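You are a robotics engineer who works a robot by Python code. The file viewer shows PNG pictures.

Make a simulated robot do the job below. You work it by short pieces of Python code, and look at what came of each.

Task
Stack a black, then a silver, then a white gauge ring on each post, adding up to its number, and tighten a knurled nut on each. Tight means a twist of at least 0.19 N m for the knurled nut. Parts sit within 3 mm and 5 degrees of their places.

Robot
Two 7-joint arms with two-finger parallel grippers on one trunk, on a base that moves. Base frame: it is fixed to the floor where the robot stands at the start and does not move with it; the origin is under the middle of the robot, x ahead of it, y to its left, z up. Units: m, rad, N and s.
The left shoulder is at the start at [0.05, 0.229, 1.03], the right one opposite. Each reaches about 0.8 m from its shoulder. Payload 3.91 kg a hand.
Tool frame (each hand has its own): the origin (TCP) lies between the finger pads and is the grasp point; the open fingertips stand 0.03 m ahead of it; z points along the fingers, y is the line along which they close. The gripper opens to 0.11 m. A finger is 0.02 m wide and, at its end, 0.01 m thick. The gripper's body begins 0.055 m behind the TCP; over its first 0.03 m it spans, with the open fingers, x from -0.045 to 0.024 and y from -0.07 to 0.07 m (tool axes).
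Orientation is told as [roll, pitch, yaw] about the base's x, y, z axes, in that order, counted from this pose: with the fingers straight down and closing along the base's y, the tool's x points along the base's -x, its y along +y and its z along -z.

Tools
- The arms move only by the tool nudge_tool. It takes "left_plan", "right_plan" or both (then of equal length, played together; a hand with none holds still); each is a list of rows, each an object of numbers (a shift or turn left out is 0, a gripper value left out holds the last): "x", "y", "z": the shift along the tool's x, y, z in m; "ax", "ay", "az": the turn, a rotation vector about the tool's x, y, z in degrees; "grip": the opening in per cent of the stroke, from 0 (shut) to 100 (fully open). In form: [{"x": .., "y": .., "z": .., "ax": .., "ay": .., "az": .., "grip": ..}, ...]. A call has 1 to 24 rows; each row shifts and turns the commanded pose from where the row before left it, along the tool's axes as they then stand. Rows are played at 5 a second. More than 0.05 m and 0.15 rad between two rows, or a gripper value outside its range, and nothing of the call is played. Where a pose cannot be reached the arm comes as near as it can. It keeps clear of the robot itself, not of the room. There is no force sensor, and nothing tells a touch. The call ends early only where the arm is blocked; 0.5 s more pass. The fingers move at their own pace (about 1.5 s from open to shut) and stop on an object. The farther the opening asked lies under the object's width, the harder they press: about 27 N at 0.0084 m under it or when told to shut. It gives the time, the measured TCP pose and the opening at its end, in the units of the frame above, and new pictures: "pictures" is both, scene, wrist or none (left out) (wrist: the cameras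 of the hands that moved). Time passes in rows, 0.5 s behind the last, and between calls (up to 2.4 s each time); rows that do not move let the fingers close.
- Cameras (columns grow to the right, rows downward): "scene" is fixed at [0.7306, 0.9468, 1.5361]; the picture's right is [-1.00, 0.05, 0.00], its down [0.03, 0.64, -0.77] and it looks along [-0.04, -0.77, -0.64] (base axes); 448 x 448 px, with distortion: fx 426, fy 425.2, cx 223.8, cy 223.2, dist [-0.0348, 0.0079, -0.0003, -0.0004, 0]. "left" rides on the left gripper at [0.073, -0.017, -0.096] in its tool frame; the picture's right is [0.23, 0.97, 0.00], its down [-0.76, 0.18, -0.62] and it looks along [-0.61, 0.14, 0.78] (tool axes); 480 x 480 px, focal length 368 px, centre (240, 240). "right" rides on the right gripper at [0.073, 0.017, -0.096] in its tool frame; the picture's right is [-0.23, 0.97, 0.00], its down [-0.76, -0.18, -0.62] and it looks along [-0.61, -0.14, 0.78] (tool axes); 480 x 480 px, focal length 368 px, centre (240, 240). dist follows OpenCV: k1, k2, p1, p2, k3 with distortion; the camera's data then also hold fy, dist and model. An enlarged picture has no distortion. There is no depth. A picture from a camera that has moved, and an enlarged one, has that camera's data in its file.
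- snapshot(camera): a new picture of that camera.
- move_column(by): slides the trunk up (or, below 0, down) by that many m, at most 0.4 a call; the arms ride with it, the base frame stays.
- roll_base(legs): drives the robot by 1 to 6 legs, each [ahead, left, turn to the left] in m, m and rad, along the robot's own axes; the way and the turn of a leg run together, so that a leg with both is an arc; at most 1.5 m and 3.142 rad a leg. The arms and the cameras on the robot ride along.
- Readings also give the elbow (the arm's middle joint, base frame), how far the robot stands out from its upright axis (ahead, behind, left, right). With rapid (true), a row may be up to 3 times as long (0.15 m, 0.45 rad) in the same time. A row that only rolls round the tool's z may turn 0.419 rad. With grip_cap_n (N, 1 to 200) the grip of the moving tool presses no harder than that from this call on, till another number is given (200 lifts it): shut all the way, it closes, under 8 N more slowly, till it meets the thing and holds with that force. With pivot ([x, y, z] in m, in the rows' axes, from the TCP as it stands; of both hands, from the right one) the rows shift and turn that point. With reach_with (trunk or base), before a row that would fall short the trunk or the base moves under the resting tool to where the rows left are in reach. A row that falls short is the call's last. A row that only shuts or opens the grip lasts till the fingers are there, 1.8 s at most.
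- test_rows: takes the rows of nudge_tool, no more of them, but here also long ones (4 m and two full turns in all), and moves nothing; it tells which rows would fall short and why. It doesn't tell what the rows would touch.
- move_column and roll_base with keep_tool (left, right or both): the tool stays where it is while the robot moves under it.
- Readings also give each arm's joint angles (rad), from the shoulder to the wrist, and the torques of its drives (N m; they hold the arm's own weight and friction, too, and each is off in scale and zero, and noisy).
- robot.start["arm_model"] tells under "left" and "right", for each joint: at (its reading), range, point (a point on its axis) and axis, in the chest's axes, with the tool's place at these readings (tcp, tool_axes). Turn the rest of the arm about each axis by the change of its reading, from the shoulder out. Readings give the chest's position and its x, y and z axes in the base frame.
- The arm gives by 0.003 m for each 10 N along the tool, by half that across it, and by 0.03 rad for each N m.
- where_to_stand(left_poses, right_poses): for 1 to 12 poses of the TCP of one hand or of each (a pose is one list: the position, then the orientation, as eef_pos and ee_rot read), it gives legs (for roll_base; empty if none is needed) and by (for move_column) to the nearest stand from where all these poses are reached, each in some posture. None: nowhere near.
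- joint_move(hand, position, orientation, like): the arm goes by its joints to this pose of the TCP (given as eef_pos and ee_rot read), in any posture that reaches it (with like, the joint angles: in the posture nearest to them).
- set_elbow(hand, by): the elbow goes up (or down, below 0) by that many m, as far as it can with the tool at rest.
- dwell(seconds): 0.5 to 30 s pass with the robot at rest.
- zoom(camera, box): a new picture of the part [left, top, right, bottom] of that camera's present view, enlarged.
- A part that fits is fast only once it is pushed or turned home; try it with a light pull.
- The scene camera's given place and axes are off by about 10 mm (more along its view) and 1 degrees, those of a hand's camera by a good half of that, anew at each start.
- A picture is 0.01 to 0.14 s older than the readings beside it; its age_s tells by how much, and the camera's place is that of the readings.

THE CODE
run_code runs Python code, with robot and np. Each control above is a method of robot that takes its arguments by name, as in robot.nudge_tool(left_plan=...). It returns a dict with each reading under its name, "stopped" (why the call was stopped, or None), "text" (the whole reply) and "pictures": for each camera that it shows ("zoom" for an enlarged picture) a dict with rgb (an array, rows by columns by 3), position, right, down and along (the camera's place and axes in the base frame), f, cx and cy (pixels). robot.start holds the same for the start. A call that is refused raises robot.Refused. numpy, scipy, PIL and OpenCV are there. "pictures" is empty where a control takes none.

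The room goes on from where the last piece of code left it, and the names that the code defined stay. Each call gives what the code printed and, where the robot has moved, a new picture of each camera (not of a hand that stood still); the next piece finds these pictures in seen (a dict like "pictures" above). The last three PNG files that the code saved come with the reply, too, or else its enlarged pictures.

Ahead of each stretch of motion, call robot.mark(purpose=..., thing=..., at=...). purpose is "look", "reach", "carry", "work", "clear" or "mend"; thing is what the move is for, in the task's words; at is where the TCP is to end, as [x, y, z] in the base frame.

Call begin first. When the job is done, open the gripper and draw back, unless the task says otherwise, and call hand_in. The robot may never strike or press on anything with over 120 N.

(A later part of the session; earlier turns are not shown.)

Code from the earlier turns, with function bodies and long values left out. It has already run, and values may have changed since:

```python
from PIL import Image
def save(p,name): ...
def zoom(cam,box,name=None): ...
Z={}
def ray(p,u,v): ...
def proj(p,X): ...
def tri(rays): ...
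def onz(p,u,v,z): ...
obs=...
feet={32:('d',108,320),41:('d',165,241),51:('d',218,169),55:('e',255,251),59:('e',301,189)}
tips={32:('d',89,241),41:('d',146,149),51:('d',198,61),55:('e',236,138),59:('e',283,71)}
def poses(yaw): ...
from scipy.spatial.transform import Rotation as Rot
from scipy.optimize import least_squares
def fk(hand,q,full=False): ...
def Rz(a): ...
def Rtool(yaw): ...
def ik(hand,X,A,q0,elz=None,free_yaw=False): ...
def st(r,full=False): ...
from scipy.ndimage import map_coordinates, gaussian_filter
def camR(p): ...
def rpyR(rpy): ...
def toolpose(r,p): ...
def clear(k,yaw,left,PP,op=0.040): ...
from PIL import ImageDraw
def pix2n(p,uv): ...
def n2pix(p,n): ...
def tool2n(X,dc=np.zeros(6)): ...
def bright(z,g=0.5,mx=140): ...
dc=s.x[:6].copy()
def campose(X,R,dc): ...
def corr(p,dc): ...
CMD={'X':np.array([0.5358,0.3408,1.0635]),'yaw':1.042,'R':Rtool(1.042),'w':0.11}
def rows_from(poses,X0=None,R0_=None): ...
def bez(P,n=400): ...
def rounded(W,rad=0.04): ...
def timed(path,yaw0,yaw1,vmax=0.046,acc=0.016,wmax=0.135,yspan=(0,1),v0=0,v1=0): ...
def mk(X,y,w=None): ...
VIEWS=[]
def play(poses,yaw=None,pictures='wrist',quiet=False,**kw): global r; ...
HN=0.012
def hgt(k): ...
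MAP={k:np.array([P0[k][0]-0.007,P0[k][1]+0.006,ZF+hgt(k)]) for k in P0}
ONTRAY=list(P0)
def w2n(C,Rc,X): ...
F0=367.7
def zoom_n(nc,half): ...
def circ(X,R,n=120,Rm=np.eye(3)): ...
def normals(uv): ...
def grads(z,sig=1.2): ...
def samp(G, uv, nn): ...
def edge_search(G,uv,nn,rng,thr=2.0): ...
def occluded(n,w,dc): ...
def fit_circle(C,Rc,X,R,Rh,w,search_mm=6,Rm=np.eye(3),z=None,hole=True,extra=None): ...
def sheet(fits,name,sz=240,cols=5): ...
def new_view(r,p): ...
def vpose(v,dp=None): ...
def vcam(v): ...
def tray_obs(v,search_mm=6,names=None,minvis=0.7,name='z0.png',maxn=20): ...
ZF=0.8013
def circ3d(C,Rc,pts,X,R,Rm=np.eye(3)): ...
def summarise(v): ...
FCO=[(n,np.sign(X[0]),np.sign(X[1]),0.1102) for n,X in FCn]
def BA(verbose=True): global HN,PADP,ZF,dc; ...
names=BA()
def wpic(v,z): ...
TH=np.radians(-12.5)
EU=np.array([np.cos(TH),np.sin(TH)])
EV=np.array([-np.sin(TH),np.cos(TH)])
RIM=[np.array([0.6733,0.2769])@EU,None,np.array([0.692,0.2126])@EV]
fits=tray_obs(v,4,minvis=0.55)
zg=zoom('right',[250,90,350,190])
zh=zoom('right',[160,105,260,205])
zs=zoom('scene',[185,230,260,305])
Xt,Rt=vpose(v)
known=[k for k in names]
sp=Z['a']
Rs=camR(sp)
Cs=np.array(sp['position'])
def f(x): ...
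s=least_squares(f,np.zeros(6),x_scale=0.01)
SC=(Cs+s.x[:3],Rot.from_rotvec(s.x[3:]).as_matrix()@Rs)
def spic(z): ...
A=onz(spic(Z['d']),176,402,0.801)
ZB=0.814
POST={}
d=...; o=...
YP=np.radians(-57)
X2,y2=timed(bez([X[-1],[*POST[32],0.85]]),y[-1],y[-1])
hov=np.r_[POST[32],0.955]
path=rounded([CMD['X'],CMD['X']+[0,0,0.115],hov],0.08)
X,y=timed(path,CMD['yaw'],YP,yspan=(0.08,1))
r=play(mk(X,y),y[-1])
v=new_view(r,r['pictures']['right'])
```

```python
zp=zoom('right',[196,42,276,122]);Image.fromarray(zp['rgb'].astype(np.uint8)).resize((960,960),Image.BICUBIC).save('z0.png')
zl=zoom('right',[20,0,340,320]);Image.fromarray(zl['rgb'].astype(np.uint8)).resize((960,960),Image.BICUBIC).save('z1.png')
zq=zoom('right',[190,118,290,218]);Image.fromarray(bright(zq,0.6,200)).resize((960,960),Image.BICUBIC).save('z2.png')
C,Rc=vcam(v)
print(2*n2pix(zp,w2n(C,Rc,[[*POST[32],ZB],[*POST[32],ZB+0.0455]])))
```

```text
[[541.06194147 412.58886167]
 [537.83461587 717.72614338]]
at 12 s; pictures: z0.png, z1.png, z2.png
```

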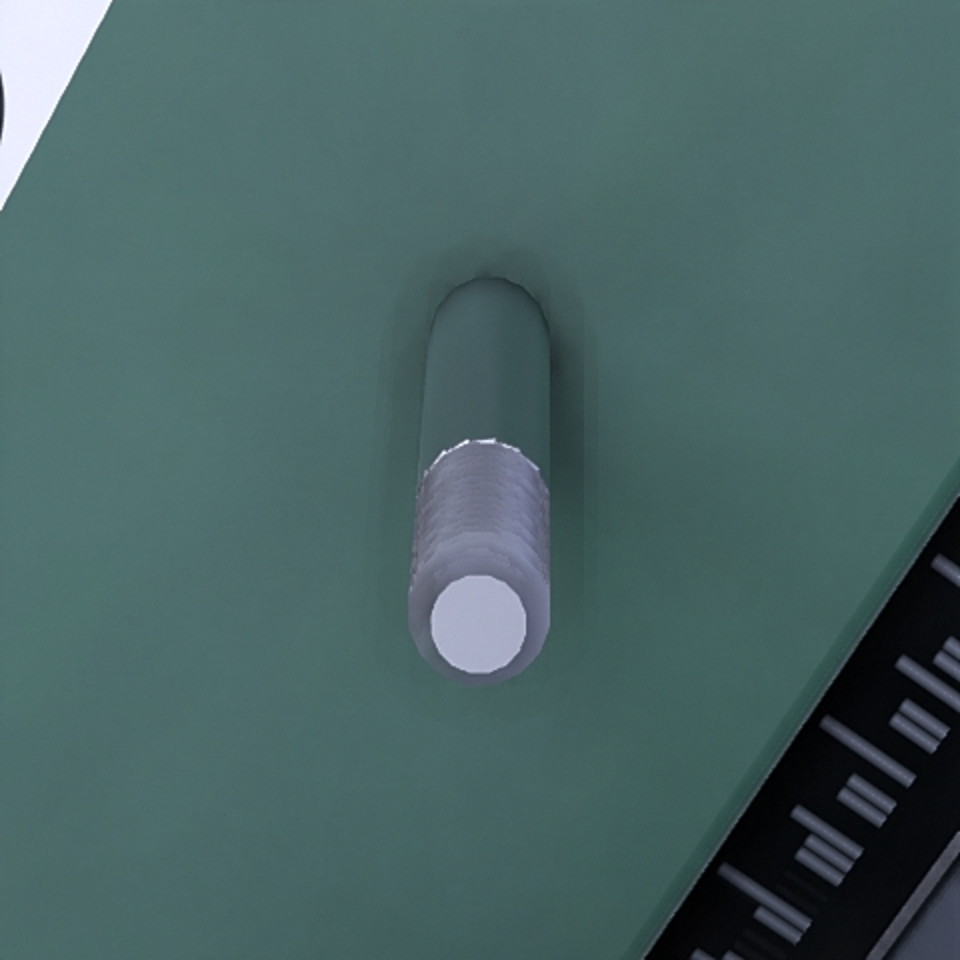

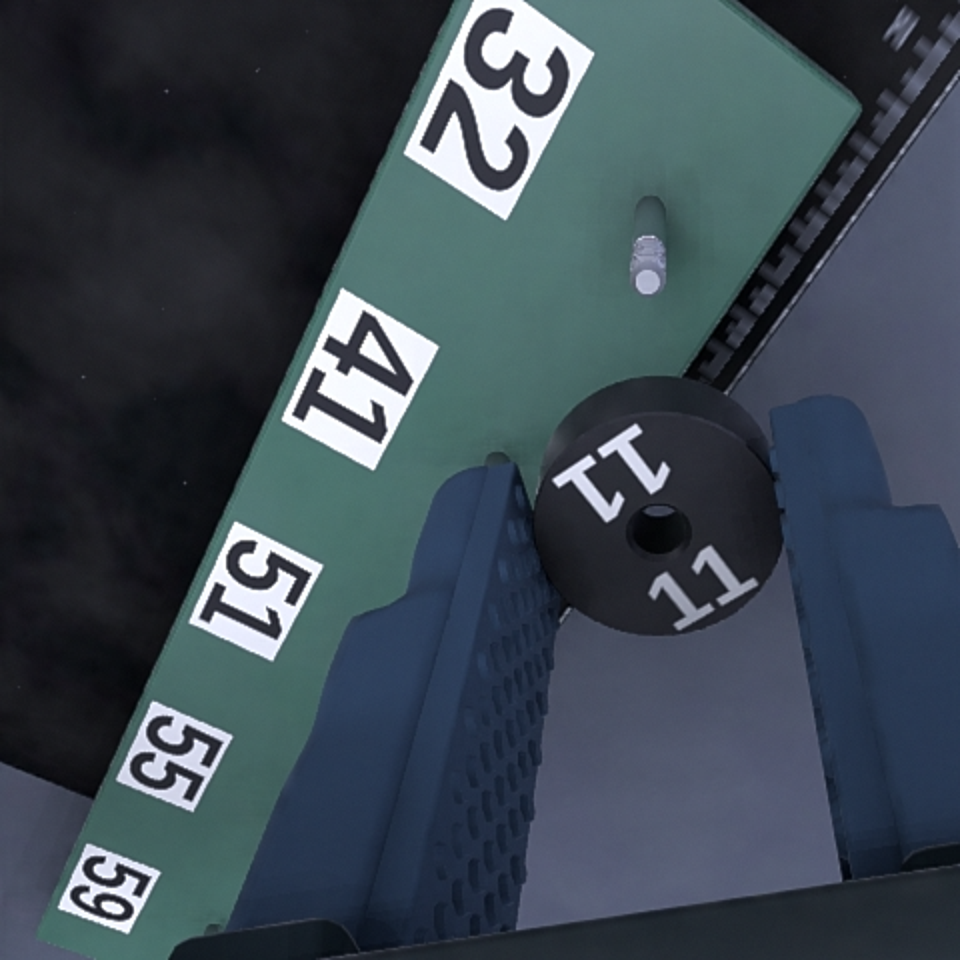

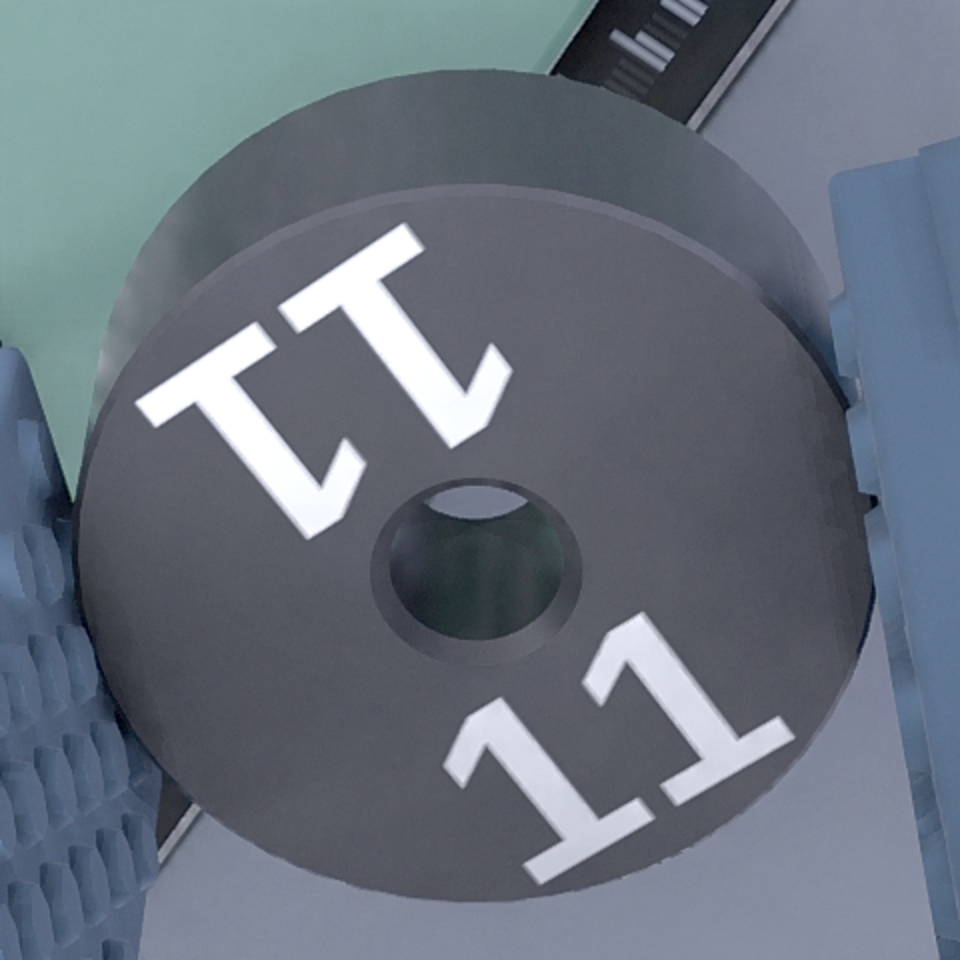

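```python
NS=[32,41,51,55,59]
lab={32:[None,(594,53),(507,220),(404,152)],41:[(342,288),(439,347),(374,470),(282,421)],51:[(235,521),(323,564),(273,661),(189,623)],55:[(153,701),(232,736),(194,811),(117,779)],59:[(87,844),(161,872),(130,934),(58,906)]}
q=wpic(v,zl);tipX=onz(wpic(v,zp),478.5/2,624/2,ZB+0.0455);print('tip',tipX)
for k,L in lab.items():
    print(k,[None if uv is None else (((onz(q,uv[0]/2,uv[1]/2,ZB)-tipX)[:2]@np.array([EU,EV]).T)*1000).round(1).tolist() for uv in L])
```

```text
tip [ 1.07664341 -0.00520834  0.8595    ]
32 [None, [-23.0, 16.8], [-22.9, -17.3], [-45.3, -17.1]]
41 [[-45.4, -47.6], [-23.2, -47.9], [-23.3, -81.9], [-45.4, -82.1]]
51 [[-45.7, -112.2], [-23.7, -111.9], [-23.5, -146.6], [-45.7, -146.8]]
55 [[-45.9, -176.9], [-24.0, -177.2], [-23.7, -211.0], [-46.1, -210.6]]
59 [[-46.3, -242.0], [-24.0, -241.9], [-23.6, -276.2], [-46.6, -275.2]]
at 12 s; pictures: none, as the robot has not moved
```

```python
BP=np.array([tipX[0],tipX[1],TH-0.002,ZB,0.0645,-0.034,0.022,0.034,0.0135,0.0])  # x,y,phi,z,pitch,label u,label w,label h,tip extra,label v
def baxes(b): return np.array([np.cos(b[2]),np.sin(b[2]),0]),np.array([-np.sin(b[2]),np.cos(b[2]),0])
def bpost(N,b=None):
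    b=BP if b is None else b;eu,ev=baxes(b);return np.array([b[0],b[1],b[3]])-ev*b[4]*NS.index(N)
def btip(N,b=None):
    b=BP if b is None else b;return bpost(N,b)+[0,0,N/1000+b[8]]
def bside(N,s,b=None):
    b=BP if b is None else b;eu,ev=baxes(b);c=bpost(N,b)+eu*b[5]+ev*b[9]
    nrm,t,hn,ht=[(eu,ev,b[6],b[7]),(-eu,ev,b[6],b[7]),(ev,eu,b[7],b[6]),(-ev,eu,b[7],b[6])][s]
    return c+nrm*hn/2,nrm,t,ht/2
STACK={N:0.0 for N in NS};NUT={N:False for N in NS};HELD=[None]
def hidden(C,P,v,skip=None):
    """world points hidden by posts, stacks or the held part"""
    P=np.atleast_2d(P);bad=np.zeros(len(P),bool);cyl=[]
    for N in NS:
        p_=bpost(N)
        if N!=skip: cyl.append((p_[:2],0.004,p_[2],btip(N)[2]+0.001))
        if STACK[N]>0: cyl.append((p_[:2],0.016,p_[2],p_[2]+STACK[N]+(0.02 if NUT[N] else 0)))
    if HELD[0] is not None:
        k,T=HELD[0];Xt,Rt=vpose(v);W=Xt+Rt@T;cyl.append((W[:2],0.0155 if k[0]!='N' else 0.0135,W[2]-hgt(k),W[2]))
    for c,R,z0,z1 in cyl:
        for z_ in np.linspace(z0,z1,25):
            t=(z_-C[2])/(P[:,2]-C[2]);Q=C[:2]+t[:,None]*(P[:,:2]-C[:2]);bad|=(t<0.999)&(np.linalg.norm(Q-c,axis=1)<R)
    return bad
def board_obs(v,rng_mm=0.9,tip_mm=1.5,name='z0.png',maxlab=4):
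    C,Rc=vcam(v);v['lab']=[];v['tip']=[];fits=[]
    for N in sorted(NS,key=lambda N:np.linalg.norm(bpost(N)-C)):
        eu,ev=baxes(BP);c=bpost(N)+eu*BP[5];dist=(c-C)@Rc[:,2]
        if dist<0.05 or len(fits)>=maxlab: continue
        S=[]
        for s_ in range(4):
            m,nrm,t,ht=bside(N,s_);P=m+np.linspace(-ht+0.0015,ht-0.0015,24)[:,None]*t
            n=w2n(C,Rc,P);ok=~occluded(n,v['w'],dc)&~hidden(C,P,v)
            if ok.sum()>=8: S.append((s_,P[ok],nrm))
        if not S: continue
        n=w2n(C,Rc,np.vstack([P for _,P,_ in S]));z=zoom_n((n.min(0)+n.max(0))/2,(n.max(0)-n.min(0)).max()/2*F0+6)
        im=z['rgb'].astype(float);lum=gaussian_filter(im[...,0]*0.7+im[...,2]*0.3,1.0);uvs=[]
        for s_,P,nrm in S:
            o=np.linspace(-rng_mm,rng_mm,41)/1000;Q=P[:,None]+o[None,:,None]*nrm;uv=n2pix(z,w2n(C,Rc,Q.reshape(-1,3)))
            pr=map_coordinates(lum,[uv[:,1]-.5,uv[:,0]-.5],order=1,mode='nearest').reshape(len(P),-1);g=pr[:,:-2]-pr[:,2:];g=np.maximum(g,0)
            i=g.argmax(1);ok=(i>2)&(i<36)&(pr.max(1)-pr[:,-1]>35);offs=[]
            for j in range(len(P)):
                a,b=max(i[j]-6,0),min(i[j]+7,39);w_=np.maximum(g[j,a:b]-0.4*g[j,i[j]],0);offs.append((o[1:-1][a:b]*w_).sum()/max(w_.sum(),1e-9))
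            offs=np.array(offs);tt=np.linalg.norm(P-P[0],axis=1)
            if ok.sum()<7: continue
            co=least_squares(lambda x:(x[0]+x[1]*tt[ok]-offs[ok])*1e4,[np.median(offs[ok]),0],loss='cauchy',f_scale=0.5,x_scale=[1e-4,1e-2]).x
            inl=ok&(np.abs(co[0]+co[1]*tt-offs)<0.00015)
            if inl.sum()<7: continue
            for j in np.where(inl)[0][[0,-1]]: v['lab'].append((N,s_,w2n(C,Rc,P[j]+nrm*(co[0]+co[1]*tt[j]))[0]))
            uvs.append(n2pix(z,w2n(C,Rc,P[inl]+offs[inl,None]*nrm)))
        if uvs: fits.append((f'L{N}',dict(z=z,uv=np.vstack(uvs),c=np.zeros(2))))
    for N in NS:
        T=btip(N)
        if (T-C)@Rc[:,2]<0.05 or NUT[N]: continue
        P=circ(T,0.003,24)
        if (occluded(w2n(C,Rc,P),v['w'],dc)|hidden(C,P,v,N)).mean()>0.1: continue
        f_=fit_circle(C,Rc,T,0.002,0.001,v['w'],tip_mm,hole=False)
        if f_ is None: continue
        d=(f_['X']-C)@Rc;ratio=d[2]/((T-C)@Rc[:,2]);e=C+(f_['X']-C)*(T[2]-C[2])/(f_['X'][2]-C[2])-T
        good=f_['n']>80 and abs(ratio-1)<0.08
        if name: print('tip',N,f_['n'],'ratio',round(ratio,3),'off',(e*1000).round(2),good)
        if good: v['tip'].append((N,d[:2]/d[2]))
        fits.append((f'T{N}',f_))
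    if fits and name: sheet(fits,name)
    return fits
def view_res(v,dp,dc_,b,mp,zf,hn):
    C,Rc=campose(*vpose(v,dp),dc_);e=[dp[:3]/0.00045,dp[3:]/0.0007]
    for k,n,dep in v.get('pt',[]):
        d=(np.r_[mp[k][:2],zf+(hn if k[0]=='N' else hgt(k))]-C)@Rc
        e.append(np.r_[(d[:2]/d[2]-n)*d[2]/0.0001,(d[2]/dep-0.995)/(0.04 if k[0]=='N' else 0.008)])
    if v.get('lab'):
        D=np.array([[*n,1] for _,_,n in v['lab']])@Rc.T;Q=C+D*((b[3]-C[2])/D[:,2])[:,None];dist=np.linalg.norm(Q-C,axis=1)
        eu,ev=baxes(b);U=(Q-[b[0],b[1],0])@eu-b[5];V=(Q-[b[0],b[1],0])@ev-b[9]+b[4]*np.array([NS.index(l[0]) for l in v['lab']]);s_=np.array([l[1] for l in v['lab']])
        e.append(np.choose(s_,[U-b[6]/2,-U-b[6]/2,V-b[7]/2,-V-b[7]/2])/(0.0005*dist))
    for N,n in v.get('tip',[]):
        d=(btip(N,b)-C)@Rc;e.append((d[:2]/d[2]-n)*d[2]/0.00006)
    return np.concatenate(e)
from scipy.sparse import lil_matrix
def BA(verbose=True):
    global dc,ZF,HN,PADP,BP,COV
    VS=[v for v in VIEWS if v['obs'] or v.get('lab') or v.get('tip')]
    for v in VS:
        if 'pt' not in v or len(v['pt'])!=len(v['obs']): summarise(v)
    names=sorted({k for v in VS for k,_,_ in v['pt']});o=20+2*len(names)
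    x=np.r_[dc,PADP,ZF,HN,BP,np.concatenate([MAP[k][:2] for k in names]),np.concatenate([v['dp'] for v in VS])]
    def g0(x):
        e=[x[:3]/0.007,x[3:6]/0.01,[x[6]/0.05,(x[7]-0.0007)/0.0005,(x[9]-0.012)/0.003,(x[13]-0.813)/0.003,(x[18]-0.0135)/0.001,x[19]/0.0002,(x[15]+0.034)/0.002]]
        for n,sx,sy,w in FCO: e.append((tool2n([sx*0.01*(1+x[6]),sy*(w/2+x[7]),0.03],x[:6])[0]-n)/0.0012)
        return np.concatenate(e)
    def gi(x,i): return view_res(VS[i],x[o+6*i:o+6*i+6],x[:6],x[10:20],{k:x[20+2*j:22+2*j] for j,k in enumerate(names)},x[8],x[9])
    for it in range(5):
        H=np.zeros((len(x),len(x)));g=np.zeros(len(x));cost=0;nres=0
        for i in range(-1,len(VS)):
            fn=g0 if i<0 else (lambda x:gi(x,i))
            idx=list(range(20)) if i<0 else list(range(6))+list(range(o+6*i,o+6*i+6))+(list(range(10,20)) if (VS[i].get('lab') or VS[i].get('tip')) else [])+([8,9]+[20+2*names.index(k)+a for k,_,_ in VS[i]['pt'] for a in(0,1)] if VS[i]['pt'] else [])
            e=fn(x);J=np.zeros((len(e),len(idx)))
            for c_,j in enumerate(idx):
                xx=x.copy();xx[j]+=1e-6;J[:,c_]=(fn(xx)-e)/1e-6
            w=1/np.sqrt(1+(e/2.5)**2) if it else np.ones(len(e))
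            H[np.ix_(idx,idx)]+=J.T@(J*w[:,None]);g[idx]+=J.T@(e*w);cost+=(e*e*w).sum();nres+=len(e)
            if it==4 and verbose and np.abs(e).max()>3.5: print('  big in view',i,np.where(np.abs(e)>3.5)[0],e[np.abs(e)>3.5].round(1))
        x=x-np.linalg.solve(H+np.eye(len(x))*1e-3,g)
    COV=np.linalg.inv(H+np.eye(len(x))*1e-3);sd=np.sqrt(np.diag(COV))
    dc=x[:6].copy();PADP=x[6:8].copy();ZF=x[8];HN=x[9];BP=x[10:20].copy()
    for k in MAP: MAP[k]=np.r_[x[20+2*names.index(k):22+2*names.index(k)] if k in names else MAP[k][:2],ZF+hgt(k)]
    for i,v in enumerate(VS): v['dp']=x[o+6*i:o+6*i+6].copy()
    if verbose:
        np.set_printoptions(suppress=True,linewidth=170)
        print('chi2',round(cost,1),'n',nres,'dc',(dc*1000).round(2),'sd',(sd[:6]*1000).round(2),'ZF',round(ZF,4),round(sd[8],4),'HN',round(HN,4))
        print(' BP',(BP*1000).round(2),'sd',(sd[10:20]*1000).round(2),'last dp',(VS[-1]['dp']*1000).round(2))
HELD[0]=('B11',np.array([0,0,0.0245]))
fits=board_obs(v);BA()
```

```text
tip 32 120 ratio 1.008 off [ 0.01 -0.02  0.  ] True
chi2 20.0 n 111 dc [-10.38  -2.07   3.31  -2.88   1.31 -10.71] sd [0.37 0.3  0.44 2.18 2.   1.36] ZF 0.8034 0.0008 HN 0.012
 BP [1076.88   -5.9  -222.32  812.09   65.05  -34.52   22.4    34.6    12.85   -0.1 ] sd [0.54 0.89 1.73 2.71 0.77 0.46 0.27 0.42 0.72 0.17] last dp [-0.   -0.    0.02  0.1  -0.04  0.  ]
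at 12 s; pictures: z0.png
```

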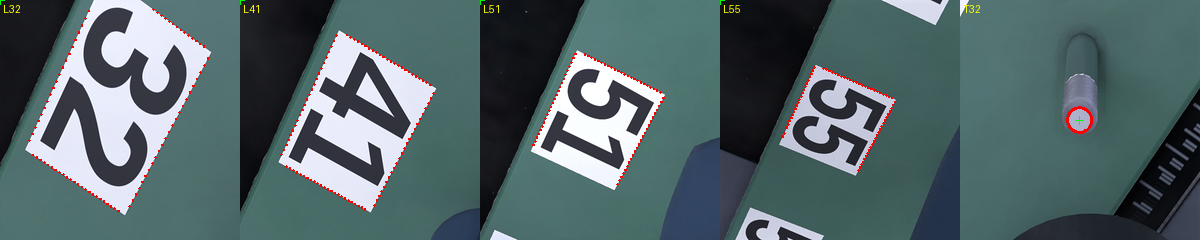

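```python
def held_fit(v,k,zprior,name='z1.png',zsd=0.0007):
    """pose of the held part in the tool frame: top centre T and axis (tool z = down)"""
    nut=k[0]=='N';R=NUTG['R'] if nut else 0.015;c=NUTG['c'] if nut else 0.0003;h=hgt(k);Rh=NUTG['Rh'] if nut else 0.00395
    C,Rc=campose(np.zeros(3),np.eye(3),dc);w=v['w']-0.0
    f0=fit_circle(C,Rc,[0,0,zprior],R-c/2,Rh,w+0.002,4,z=zoom_n(w2n(C,Rc,[0.001,0,zprior+h/2])[0],(48+h*600) if not nut else 46))
    z=f0['z'];T=C+(f0['X']-C)*(zprior-C[2])/(f0['X'][2]-C[2]);x=np.r_[T,0,0];G=grads(z,1.0);px=0.135/z['f']
    def Rm(x): return Rot.from_rotvec([x[3],x[4],0]).as_matrix()
    a=np.arange(120)*2*np.pi/120;ca=np.cos(a-np.arctan2(C[1],C[0]))
    E=[(R-c*0.15,c*0.85,ca<-0.1),(R-c,0,ca>0.2),(R,h-c,ca>0.35),(Rh,0,ca>-2)]
    for rng in (4,2.0,1.5):
        D=[]
        for (Rr,dz,m) in E:
            P=circ(x[:3]+Rm(x)@[0,0,dz],Rr,Rm=Rm(x));n=w2n(C,Rc,P);uv=n2pix(z,n);e,ok=edge_search(G,uv,normals(uv),rng,1.0)
            ok&=m&~((np.abs(P[:,1])>R*0.93))&~(occluded(n,w+0.002,dc)&(P[:,1]>0))
            D.append((Rr,dz,pix2n(z,e[ok])))
        def res(x,split=False):
            o=[];nz=Rm(x)[:,2]
            for Rr,dz,pts in D:
                X=x[:3]+nz*dz;d=np.c_[pts,np.ones(len(pts))]@Rc.T;t=((X-C)@nz)/(d@nz);o.append((np.linalg.norm(C+d*t[:,None]-X,axis=1)-Rr))
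            if split: return o
            return np.concatenate([oo/0.00004*ww for oo,ww in zip(o,(1,0.7,1,0.5))])
        def tot(x):
            e=res(x);e=np.sign(e)*np.sqrt(np.log1p(e*e))*0.35
            return np.r_[e,(x[2]-zprior)/zsd,x[3]/0.005,x[4]/0.02]
        x=least_squares(tot,x,x_scale=[1e-3]*3+[1e-2]*2).x
    o=res(x,True);bot=x[:3]+Rm(x)[:,2]*h
    print('held',k,'top',(x[:3]*1000).round(2),'bottom',(bot*1000).round(2),'tilt mrad',(x[3:]*1000).round(1),'n',[len(a) for a in o],'med',[round(float(np.median(a))*1000,3) for a in o if len(a)])
    ff=dict(z=z,uv=n2pix(z,np.vstack([d[2] for d in D])),c=n2pix(z,w2n(C,Rc,x[:3]))[0])
    if name: sheet([(k,ff)],name,480)
    HELD[0]=(k,x[:3].copy());return x[:3].copy(),bot,ff
NUTG=dict(R=0.013,c=0.0008,Rh=0.0033)
T,Bt,_=held_fit(v,'B11',0.0238)
Xt,Rt=vpose(v);OFF=Xt-CMD['X']
tgt=btip(32)+[0,0,0.011]-Rt@Bt-OFF;print(tgt)
X,y=timed(bez([CMD['X'],np.r_[tgt[:2],CMD['X'][2]-0.02],tgt]),CMD['yaw'],CMD['yaw'],acc=0.012)
r=play(mk(X,y),y[-1])
v=new_view(r,r['pictures']['right']);fits=board_obs(v,1.2,2);BA()
T,Bt,_=held_fit(v,'B11',0.0238)
Xt,Rt=vpose(v);print('ring bottom - tip',((Xt+Rt@Bt-btip(32))*1000).round(2))
```

```text
held B11 top [-0.1   0.08 23.95] bottom [-0.03  0.02 34.95] tilt mrad [5.8 6.5] n [46, 44, 41, 117] med [-0.005, 0.024, -0.004, -0.002]
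[ 1.0761177  -0.00304814  0.90260479]
t 13.8 stopped None pos [1.0759, -0.0046, 0.9035] rot [0.001, 0.0, -0.995] w 0.0287
  q [1.321, 1.831, -1.203, 1.454, -1.522, 1.705, -1.468] tq [3.02, 2.54, 6.44, 0.14, 0.28, 0.04, 0.01] elb [0.8346, -0.1767, 1.0528] base [0.3766, 0.0999, 1.042] chest [0.3758, 0.1011, 1.0289]
  cmd [ 1.0761 -0.003   0.9026] eef-cmd mm [-0.2 -1.6  0.9] cam-cmd [ 0.9 -2.9 -0.9] rot mrad [-2.9 -1.   0.2]
chi2 22.1 n 145 dc [-10.42  -2.16   3.3   -2.48   1.78 -10.62] sd [0.33 0.26 0.43 1.6  1.79 1.3 ] ZF 0.8033 0.0008 HN 0.012
 BP [1076.62   -5.39 -221.59  813.6    64.65  -34.3    22.27   34.4    12.76   -0.11] sd [0.4  0.7  1.55 1.9  0.59 0.36 0.21 0.32 0.69 0.17] last dp [ 0.15 -0.12 -0.2   0.09 -0.13 -0.32]
held B11 top [-0.08  0.08 23.91] bottom [-0.02  0.   34.91] tilt mrad [6.7 5.6] n [46, 44, 41, 116] med [-0.007, 0.011, -0.002, -0.006]
ring bottom - tip [ 0.03 -0.13  9.16]
at 14 s; pictures: scene, right, z0.png, z1.png
```

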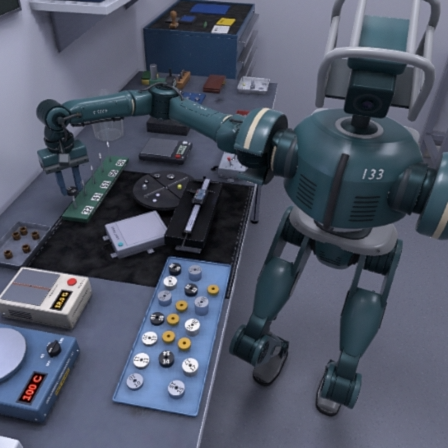

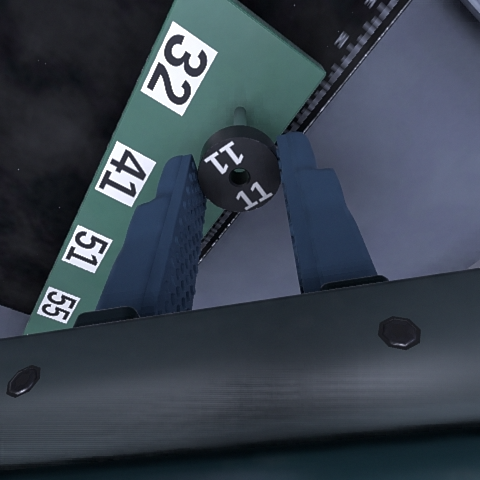

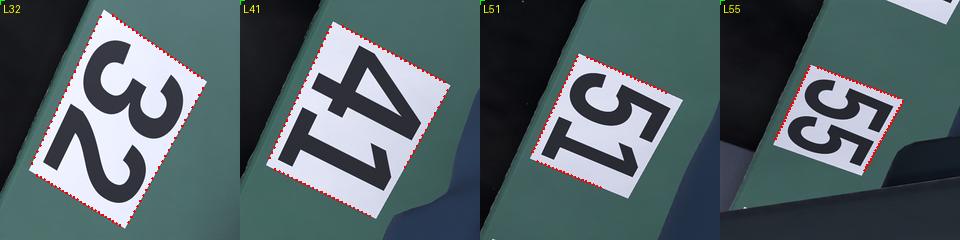

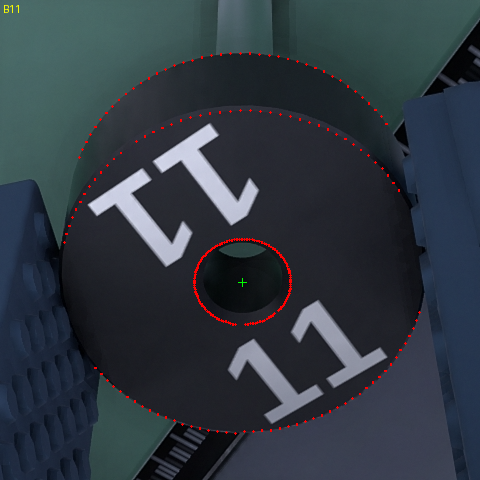

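```python
tgt=CMD['X']+[-0.0003,0.0005,-0.0092-0.014]
X,y=timed(bez([CMD['X'],np.r_[tgt[:2],CMD['X'][2]-0.003],tgt]),CMD['yaw'],CMD['yaw'],vmax=0.005,acc=0.004)
r=play(mk(X,y),y[-1])
v=new_view(r,r['pictures']['right']);fits=board_obs(v,1.2,2);BA()
T,Bt,_=held_fit(v,'B11',0.0238)
Xt,Rt=vpose(v);print('ring bottom - tip',((Xt+Rt@Bt-btip(32))*1000).round(2))
```

```text
t 15.5 stopped None pos [1.0746, -0.0038, 0.8806] rot [0.001, 0.0, -0.995] w 0.0287
  q [1.3, 1.84, -1.26, 1.47, -1.504, 1.627, -1.464] tq [2.98, 3.04, 6.22, -0.27, 0.24, 0.0, 0.0] elb [0.8287, -0.1792, 1.0546] base [0.3766, 0.0999, 1.042] chest [0.3757, 0.1011, 1.0289]
  cmd [ 1.0758 -0.0025  0.8794] eef-cmd mm [-1.2 -1.3  1.2] cam-cmd [-0.1 -1.8 -0.3] rot mrad [-2.  -0.5  0.9]
tip 32 117 ratio 0.993 off [-0.92  0.84  0.  ] True
chi2 27.1 n 167 dc [-10.36  -2.17   3.31  -2.83   1.96 -10.49] sd [0.3  0.23 0.43 1.29 1.64 1.25] ZF 0.8034 0.0007 HN 0.012
 BP [1076.42   -5.38 -221.51  813.24   64.78  -34.4    22.31   34.47   12.44   -0.03] sd [0.33 0.57 1.52 1.43 0.47 0.28 0.17 0.25 0.48 0.14] last dp [ 0.58 -0.47 -0.03  0.01 -0.18 -0.13]
held B11 top [-0.02  0.11 23.75] bottom [ 0.03  0.07 34.75] tilt mrad [3.3 4.4] n [38, 43, 41, 111] med [0.004, 0.01, -0.001, -0.012]
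ring bottom - tip [ -0.62   0.83 -12.63]
at 15 s; pictures: scene, right, z0.png, z1.png
```

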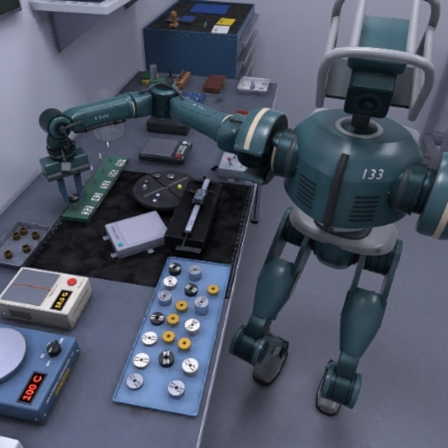

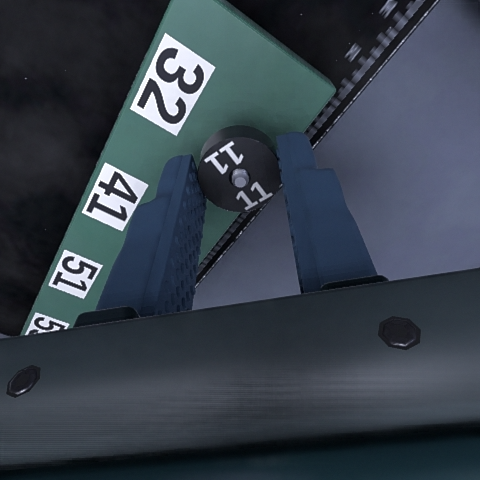

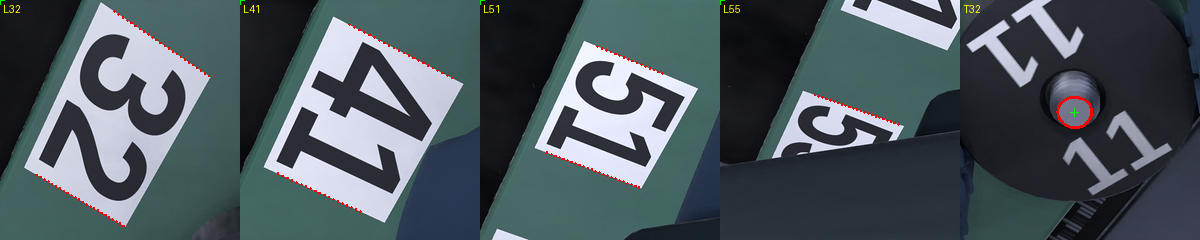

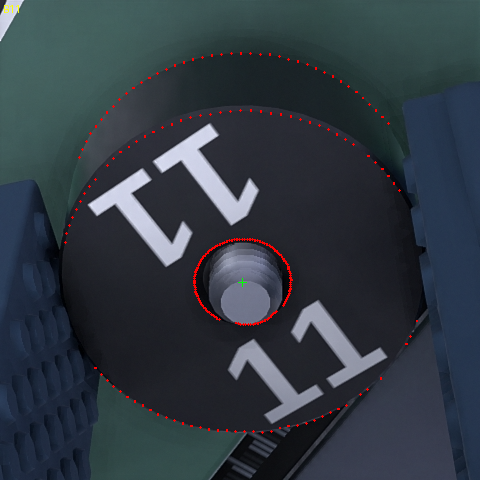

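```python
_vr=view_res
def view_res(v,dp,dc_,b,mp,zf,hn):
    e=_vr(v,dp,dc_,b,mp,zf,hn)
    if v.get('axis'):
        N,Pc=v['axis'];C,Rc=campose(*vpose(v,dp),dc_);e=np.r_[e,((C+Rc@Pc)-bpost(N,b))[:2]/0.0003]
    return e
def tool2cam(T):
    C,Rc=campose(np.zeros(3),np.eye(3),dc);return (T-C)@Rc
v['axis']=(32,tool2cam((T+Bt)/2))
fits=board_obs(v,1.2,2,name=None);BA();fits=board_obs(v,0.9,1.5);BA()
Xt,Rt=vpose(v);print('ring bottom - tip',((Xt+Rt@Bt-btip(32))*1000).round(2))
for vv in VIEWS: print(((vpose(vv)[0]-vv['cmd'])*1000).round(2),((vv['Xa']-vv['cmd'])*1000).round(1),((vv['Xb']-vv['cmd'])*1000).round(1))
zp=zoom('right',[199,137,279,217]);Image.fromarray(bright(zp,0.6,200)).resize((960,960),Image.BICUBIC).save('z2.png')
```

```text
chi2 30.8 n 179 dc [-10.37  -2.18   3.35  -2.9    1.97 -10.46] sd [0.3  0.23 0.43 1.28 1.63 1.25] ZF 0.8034 0.0007 HN 0.012
 BP [1076.22   -4.75 -221.38  814.89   64.21  -34.1    22.11   34.16   12.32   -0.13] sd [0.31 0.41 1.49 0.92 0.28 0.16 0.1  0.15 0.44 0.13] last dp [ 0.67 -0.54  0.19 -0.12 -0.26 -0.27]
tip 32 113 ratio 1.005 off [0.02 0.03 0.  ] True
chi2 30.9 n 179 dc [-10.36  -2.18   3.35  -2.92   2.01 -10.44] sd [0.3  0.23 0.43 1.28 1.62 1.25] ZF 0.8034 0.0007 HN 0.012
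 BP [1076.23   -4.75 -221.37  814.89   64.21  -34.1    22.11   34.16   12.32   -0.13] sd [0.31 0.41 1.49 0.92 0.28 0.16 0.1  0.15 0.44 0.13] last dp [ 0.67 -0.54  0.2  -0.12 -0.27 -0.27]
ring bottom - tip [ -0.33   0.13 -13.94]
[ 0.08 -0.03 -0.01] [-0.  -0.  -0.7] [0.  0.  0.4]
[ 0.77 -1.55  0.45] [ 1.4 -2.   0.1] [ 0.3 -1.1  1. ]
[ 0.2  -2.33  0.19] [ 0.9 -2.9  0.2] [ 0.4 -2.6  0.3]
[ 0.19 -2.14 -0.14] [ 0.9 -2.9 -0.9] [-0.2 -1.6  0.9]
[ 0.01 -2.07  0.62] [-0.1 -1.8 -0.3] [-1.2 -1.3  1.2]
at 15 s; pictures: z0.png, z2.png
```

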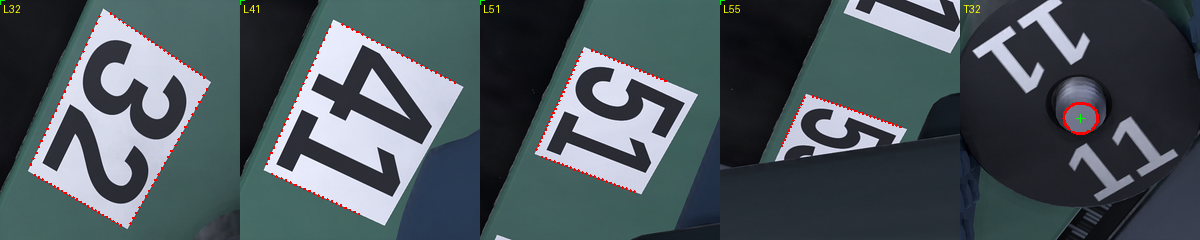

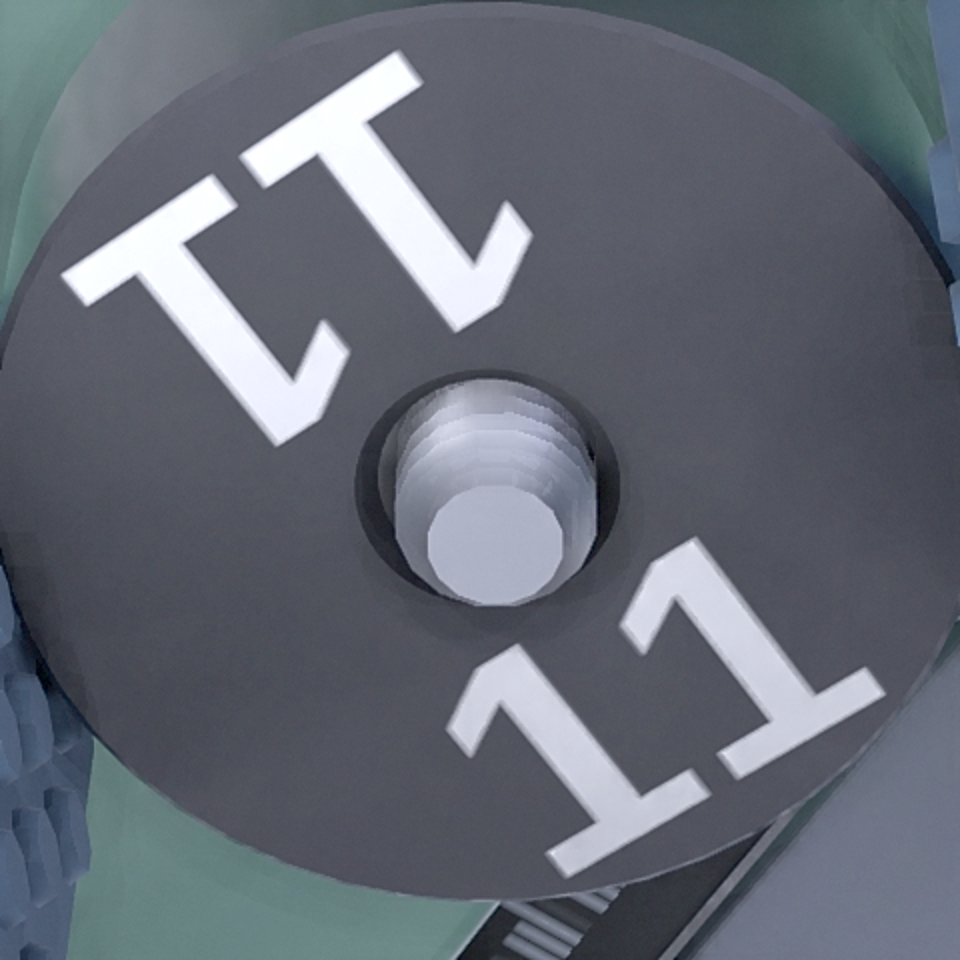

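```python
Ct,Rct=campose(np.zeros(3),np.eye(3),dc)
for uv in [(278,135),(300,131),(310,140),(317.5,168.1),(333,168),(345,200),(360,230),(375,275)]:
    d=Rct@np.r_[(np.array(uv)-240)/F0,1];P_=Ct+d*(0.01-Ct[0])/d[0];print(uv,'thick',round((P_[1]-0.01435)*1000,1),'above tip',round((0.03-P_[2])*1000,1))
zt=zoom('scene',[100,250,260,410],'z0.png');q=spic(zt)
for uv in [(196,21),(361,41),(42,418),(273,447),(120,215),(320,240),(160,433)]:
    P_=onz(q,*uv,0.8075);print(uv,round(P_[:2]@EU,4),round(P_[:2]@EV,4))
```

```text
(278, 135) thick 1.6 above tip -0.1
(300, 131) thick 9.2 above tip 0.4
(310, 140) thick 11.4 above tip 8.9
(317.5, 168.1) thick 10.8 above tip 28.0
(333, 168) thick 14.8 above tip 29.6
(345, 200) thick 14.5 above tip 46.0
(360, 230) thick 15.1 above tip 58.3
(375, 275) thick 14.5 above tip 72.2
(196, 21) 0.7514 0.3583
(361, 41) 0.6036 0.3551
(42, 418) 0.7499 0.7317
(273, 447) 0.5993 0.7234
(120, 215) 0.7511 0.5705
(320, 240) 0.5996 0.5646
(160, 433) 0.6723 0.7275
at 15 s; pictures: z0.png
```

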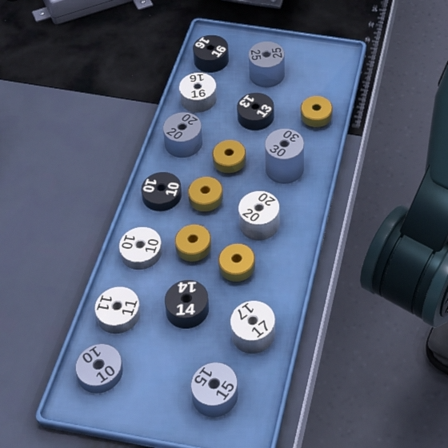

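```python
PLAN={32:['B11','S10','W11'],41:['B16','S15','W10'],51:['B14','S20','W17'],55:['B10','S25','W20'],59:['B13','S30','W16']}
RIMS=(0.598,0.752,0.357,0.728)
def diam(k): return 0.026 if k[0]=='N' else 0.030
def clearance(k,yaw,s,left,tip,gap=0.0035):
    ex=-np.array([np.cos(yaw),np.sin(yaw)]);ey=np.array([-np.sin(yaw),np.cos(yaw)]);c=MAP[k][:2]-s*ex;i=diam(k)/2+gap;o=i+0.0112;m=0.02
    for j in left:
        if j==k or hgt(j)<tip-0.002: continue
        d=MAP[j][:2]-c;dx=max(abs(d@ex)-0.0102,0);b=abs(d@ey);dy=max(i-b,b-o,0);m=min(m,np.hypot(dx,dy)-diam(j)/2)
    if tip<0.0068:
        for sx in(-1,1):
            for sy in(-1,1):
                P_=c+sx*0.0102*ex+sy*o*ey;u=P_@EU;v_=P_@EV;m=min(m,min(u-RIMS[0],RIMS[1]-u,v_-RIMS[2],RIMS[3]-v_)-0.0025)
    return m
def choose(k,left,pref=-57,smax=4):
    h=hgt(k);best=None
    for tip in ([0.003] if h<0.0135 else [0.003,0.007] if h<0.0195 else [max(0.007,h-0.014)]):
        for yw in range(-110,50,2):
            for s in range(-smax,smax+1):
                m=clearance(k,np.radians(yw),s/1000,left,tip)
                sc_=min(m*1000,4.5)-0.25*abs(s)-0.008*abs(yw-pref)-(0.6 if tip==0.007 and h<0.0155 else 0)
                if best is None or sc_>best[0]: best=(sc_,yw,s/1000,tip,m)
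    return best[1:]
left=list(ONTRAY)
for N in NS:
    for k in PLAN[N]:
        if k in left: print(N,k,choose(k,left));left.remove(k)
Xt,Rt=vpose(v);dz=(BP[3]+0.0002)-(Xt+Rt@Bt)[2];tgt=CMD['X']+[0.0002,-0.0001,dz];print(dz)
X,y=timed(bez([CMD['X'],tgt]),CMD['yaw'],CMD['yaw'],vmax=0.012,acc=0.006)
ps=mk(X,y);ps+=[(ps[-1][0],ps[-1][1],0.039)]
r=play(ps,y[-1]);HELD[0]=None;STACK[32]=0.011
v=new_view(r,r['pictures']['right']);fits=board_obs(v,1.2,2);BA()
```

```text
32 S10 (-44, -0.001, 0.003, np.float64(0.0012622691735537117))
32 W11 (-30, 0.0, 0.003, np.float64(0.004781618277258261))
41 B16 (-58, 0.0, 0.007, np.float64(0.008155536496834367))
41 S15 (-64, 0.0, 0.003, np.float64(0.0047480201323225075))
41 W10 (-30, 0.0, 0.003, np.float64(0.004790785047258885))
51 B14 (-78, 0.0, 0.003, np.float64(0.004945583191575171))
51 S20 (-58, 0.0, 0.007, np.float64(0.009513870018451543))
51 W17 (-58, 0.0, 0.007, 0.02)
55 B10 (-28, 0.0, 0.003, np.float64(0.005042460086516156))
55 S25 (-58, 0.0, 0.011000000000000001, np.float64(0.009891193266682814))
55 W20 (-66, 0.0, 0.007, np.float64(0.005002602841153064))
59 B13 (-58, 0.0, 0.003, np.float64(0.00764192051439083))
59 S30 (-58, 0.0, 0.016, 0.02)
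59 W16 (-58, 0.0, 0.007, 0.02)
-0.030181073950492632
t 17.0 stopped None pos [1.0753, -0.005, 0.8493] rot [-0.001, 0.0, -0.995] w 0.0388
  q [1.267, 1.841, -1.337, 1.477, -1.485, 1.52, -1.464] tq [2.94, 2.9, 6.2, -0.39, 0.24, 0.07, 0.0] elb [0.831, -0.1779, 1.0534] base [0.3766, 0.0999, 1.042] chest [0.3757, 0.1011, 1.0289]
  cmd [ 1.076  -0.0026  0.8492] eef-cmd mm [-0.7 -2.4  0.1] cam-cmd [-1.  -0.9 -0.8] rot mrad [-3.   0.9 -0.7]
tip 32 107 ratio 1.009 off [-0.75  0.65  0.  ] True
chi2 35.9 n 205 dc [-10.39  -2.19   3.34  -2.74   2.02 -10.48] sd [0.29 0.22 0.42 1.18 1.56 1.22] ZF 0.8033 0.0007 HN 0.012
 BP [1076.04   -4.64 -221.42  815.03   64.15  -34.14   22.09   34.13   12.04   -0.07] sd [0.27 0.38 1.46 0.8  0.25 0.15 0.09 0.13 0.32 0.11] last dp [ 0.54 -0.37  0.02  0.18 -0.33  0.2 ]
at 17 s; pictures: scene, right, z0.png
```

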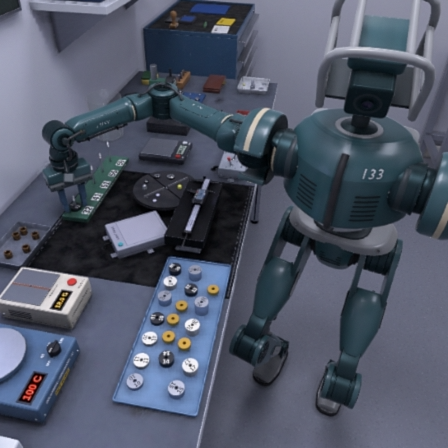

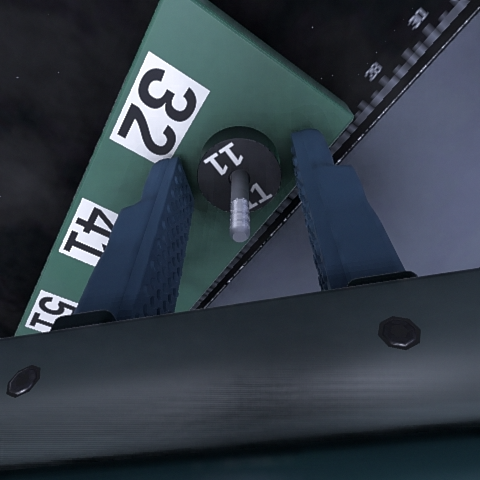

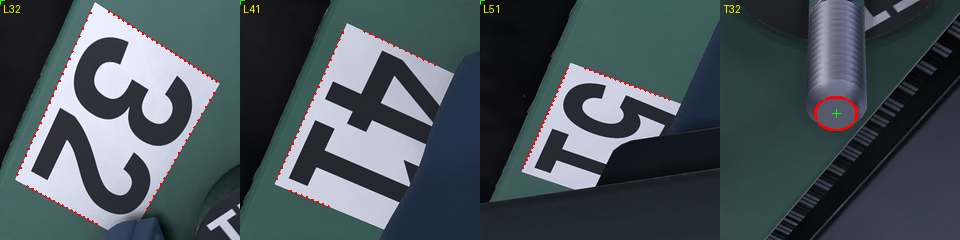

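```python
ZT=0.945
def offnow(): return vpose(VIEWS[-1])[0]-VIEWS[-1]['cmd']
def lift_z(): return CMD['X'][2]
def go_hover_tray(k,yaw,w,zh=0.882,zt=ZT,pre=[],start=None):
    X0=CMD['X'] if start is None else start
    tgt=np.r_[MAP[k][:2]-OFFT[:2],zh]
    zclear=max(btip(N)[2] for N in NS if np.linalg.norm(bpost(N)[:2]-X0[:2])<0.03)+0.034
    zt=max(zt,zclear+0.03)
    path=rounded([X0,np.r_[X0[:2],zt],np.r_[tgt[:2],ZT],tgt],[zt-zclear,0.06])
    X,y=timed(path,CMD['yaw'],yaw,yspan=(0.15,0.95),vmax=0.049,acc=0.02)
    return pre+mk(X,y,[None]*3+[w]*(len(X)-3)),y[-1]
OFFT=np.array([0.0008,-0.0016,0.0004])
k='S10';robot.mark(purpose='reach',thing='silver gauge ring 10',at=[float(MAP[k][0]),float(MAP[k][1]),0.8365])
ps,yw=go_hover_tray(k,np.radians(-44),0.035);print(len(ps))
t=robot.test_rows(right_plan=rows_from(ps+[(ps[-1][0]-[0,0,0.047],ps[-1][1],None)]));print(t['text'])
if 'every row' in t['text']:
    r=play(ps,yw);v=new_view(r,r['pictures']['right']);fits=tray_obs(v,3,minvis=0.55);BA();print(offnow())
```

```text
17
every row is in reach
t 20.9 stopped None pos [0.8578, 0.5186, 0.8839] rot [0.001, 0.003, -0.775] w 0.0348
  q [1.599, 0.435, -1.447, 0.981, -1.623, 1.693, -0.784] tq [17.08, -0.7, 4.81, 0.31, 0.17, -0.06, -0.04] elb [0.8423, 0.2192, 1.0363] base [0.3766, 0.0999, 1.042] chest [0.3758, 0.1023, 1.0266]
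  cmd [0.8567 0.5206 0.882 ] eef-cmd mm [ 1.1 -2.   1.9] cam-cmd [ 1.1 -1.3  1.4] rot mrad [ 1.3 -1.2 -4.6]
S10 107 0.049 [0.8588 0.519  0.8124] [ 1.2 -0.  -0.9]
B14 115 0.025 [0.8031 0.4738 0.817 ] [ 1.6  0.  -0.3]
N4 120 0.02 [0.8009 0.4234 0.8162] [0.9 0.6 0.9]
N3 87 0.03 [0.7937 0.3794 0.8163] [0.4 0.4 0.9]
B10 64 0.032 [0.8278 0.3746 0.8133] [ 0.5  0.4 -0.1]
chi2 40.5 n 226 dc [-10.35  -2.12   3.43  -3.34   1.4   -9.58] sd [0.29 0.2  0.4  1.12 1.37 1.13] ZF 0.8031 0.0005 HN 0.0126
 BP [1076.05   -4.67 -222.52  814.98   64.17  -34.13   22.09   34.14   12.03   -0.08] sd [0.27 0.37 1.23 0.79 0.25 0.15 0.09 0.13 0.32 0.11] last dp [-0.53  0.02 -0.13  0.04  0.07 -0.05]
[ 0.00055277 -0.00162205  0.00149916]
at 21 s; pictures: scene, right, z0.png
```

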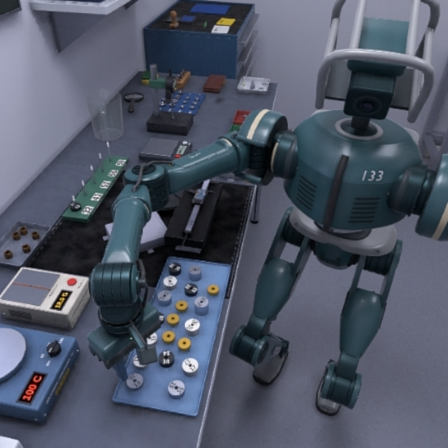

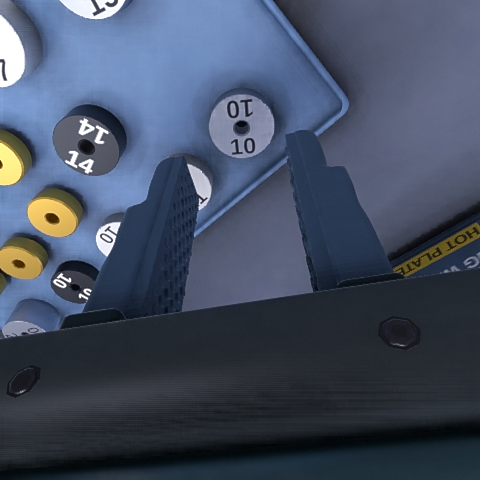

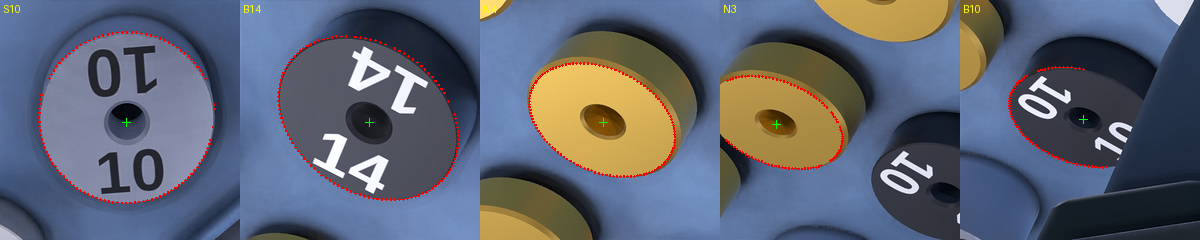

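```python
zr=zoom('right',[190,0,370,180]);Image.fromarray(zr['rgb'].astype(np.uint8)).resize((960,960),Image.BICUBIC).save('z0.png')
zr2=zoom('right',[180,130,300,250]);Image.fromarray(zr2['rgb'].astype(np.uint8)).resize((960,960),Image.BICUBIC).save('z1.png')
C,Rc=vcam(v)
def draw(z,Ps,name):
    im=Image.fromarray(z['rgb'].astype(np.uint8)).resize((960,960),Image.BICUBIC);d=ImageDraw.Draw(im)
    for P_ in Ps: d.line([tuple(a) for a in 2*n2pix(z,w2n(C,Rc,P_))],fill=(255,0,0))
    im.save(name)
def uvz(u,v_,z): return np.r_[u*EU+v_*EV,z]
Ps=[np.array([uvz(RIMS[0]+0.08,RIMS[3],0.807),uvz(RIMS[1],RIMS[3],0.807),uvz(RIMS[1],RIMS[3]-0.15,0.807)])]
draw(zr,Ps,'z0.png');draw(zr2,Ps,'z1.png')
```

```text
at 21 s; pictures: z0.png, z1.png
```

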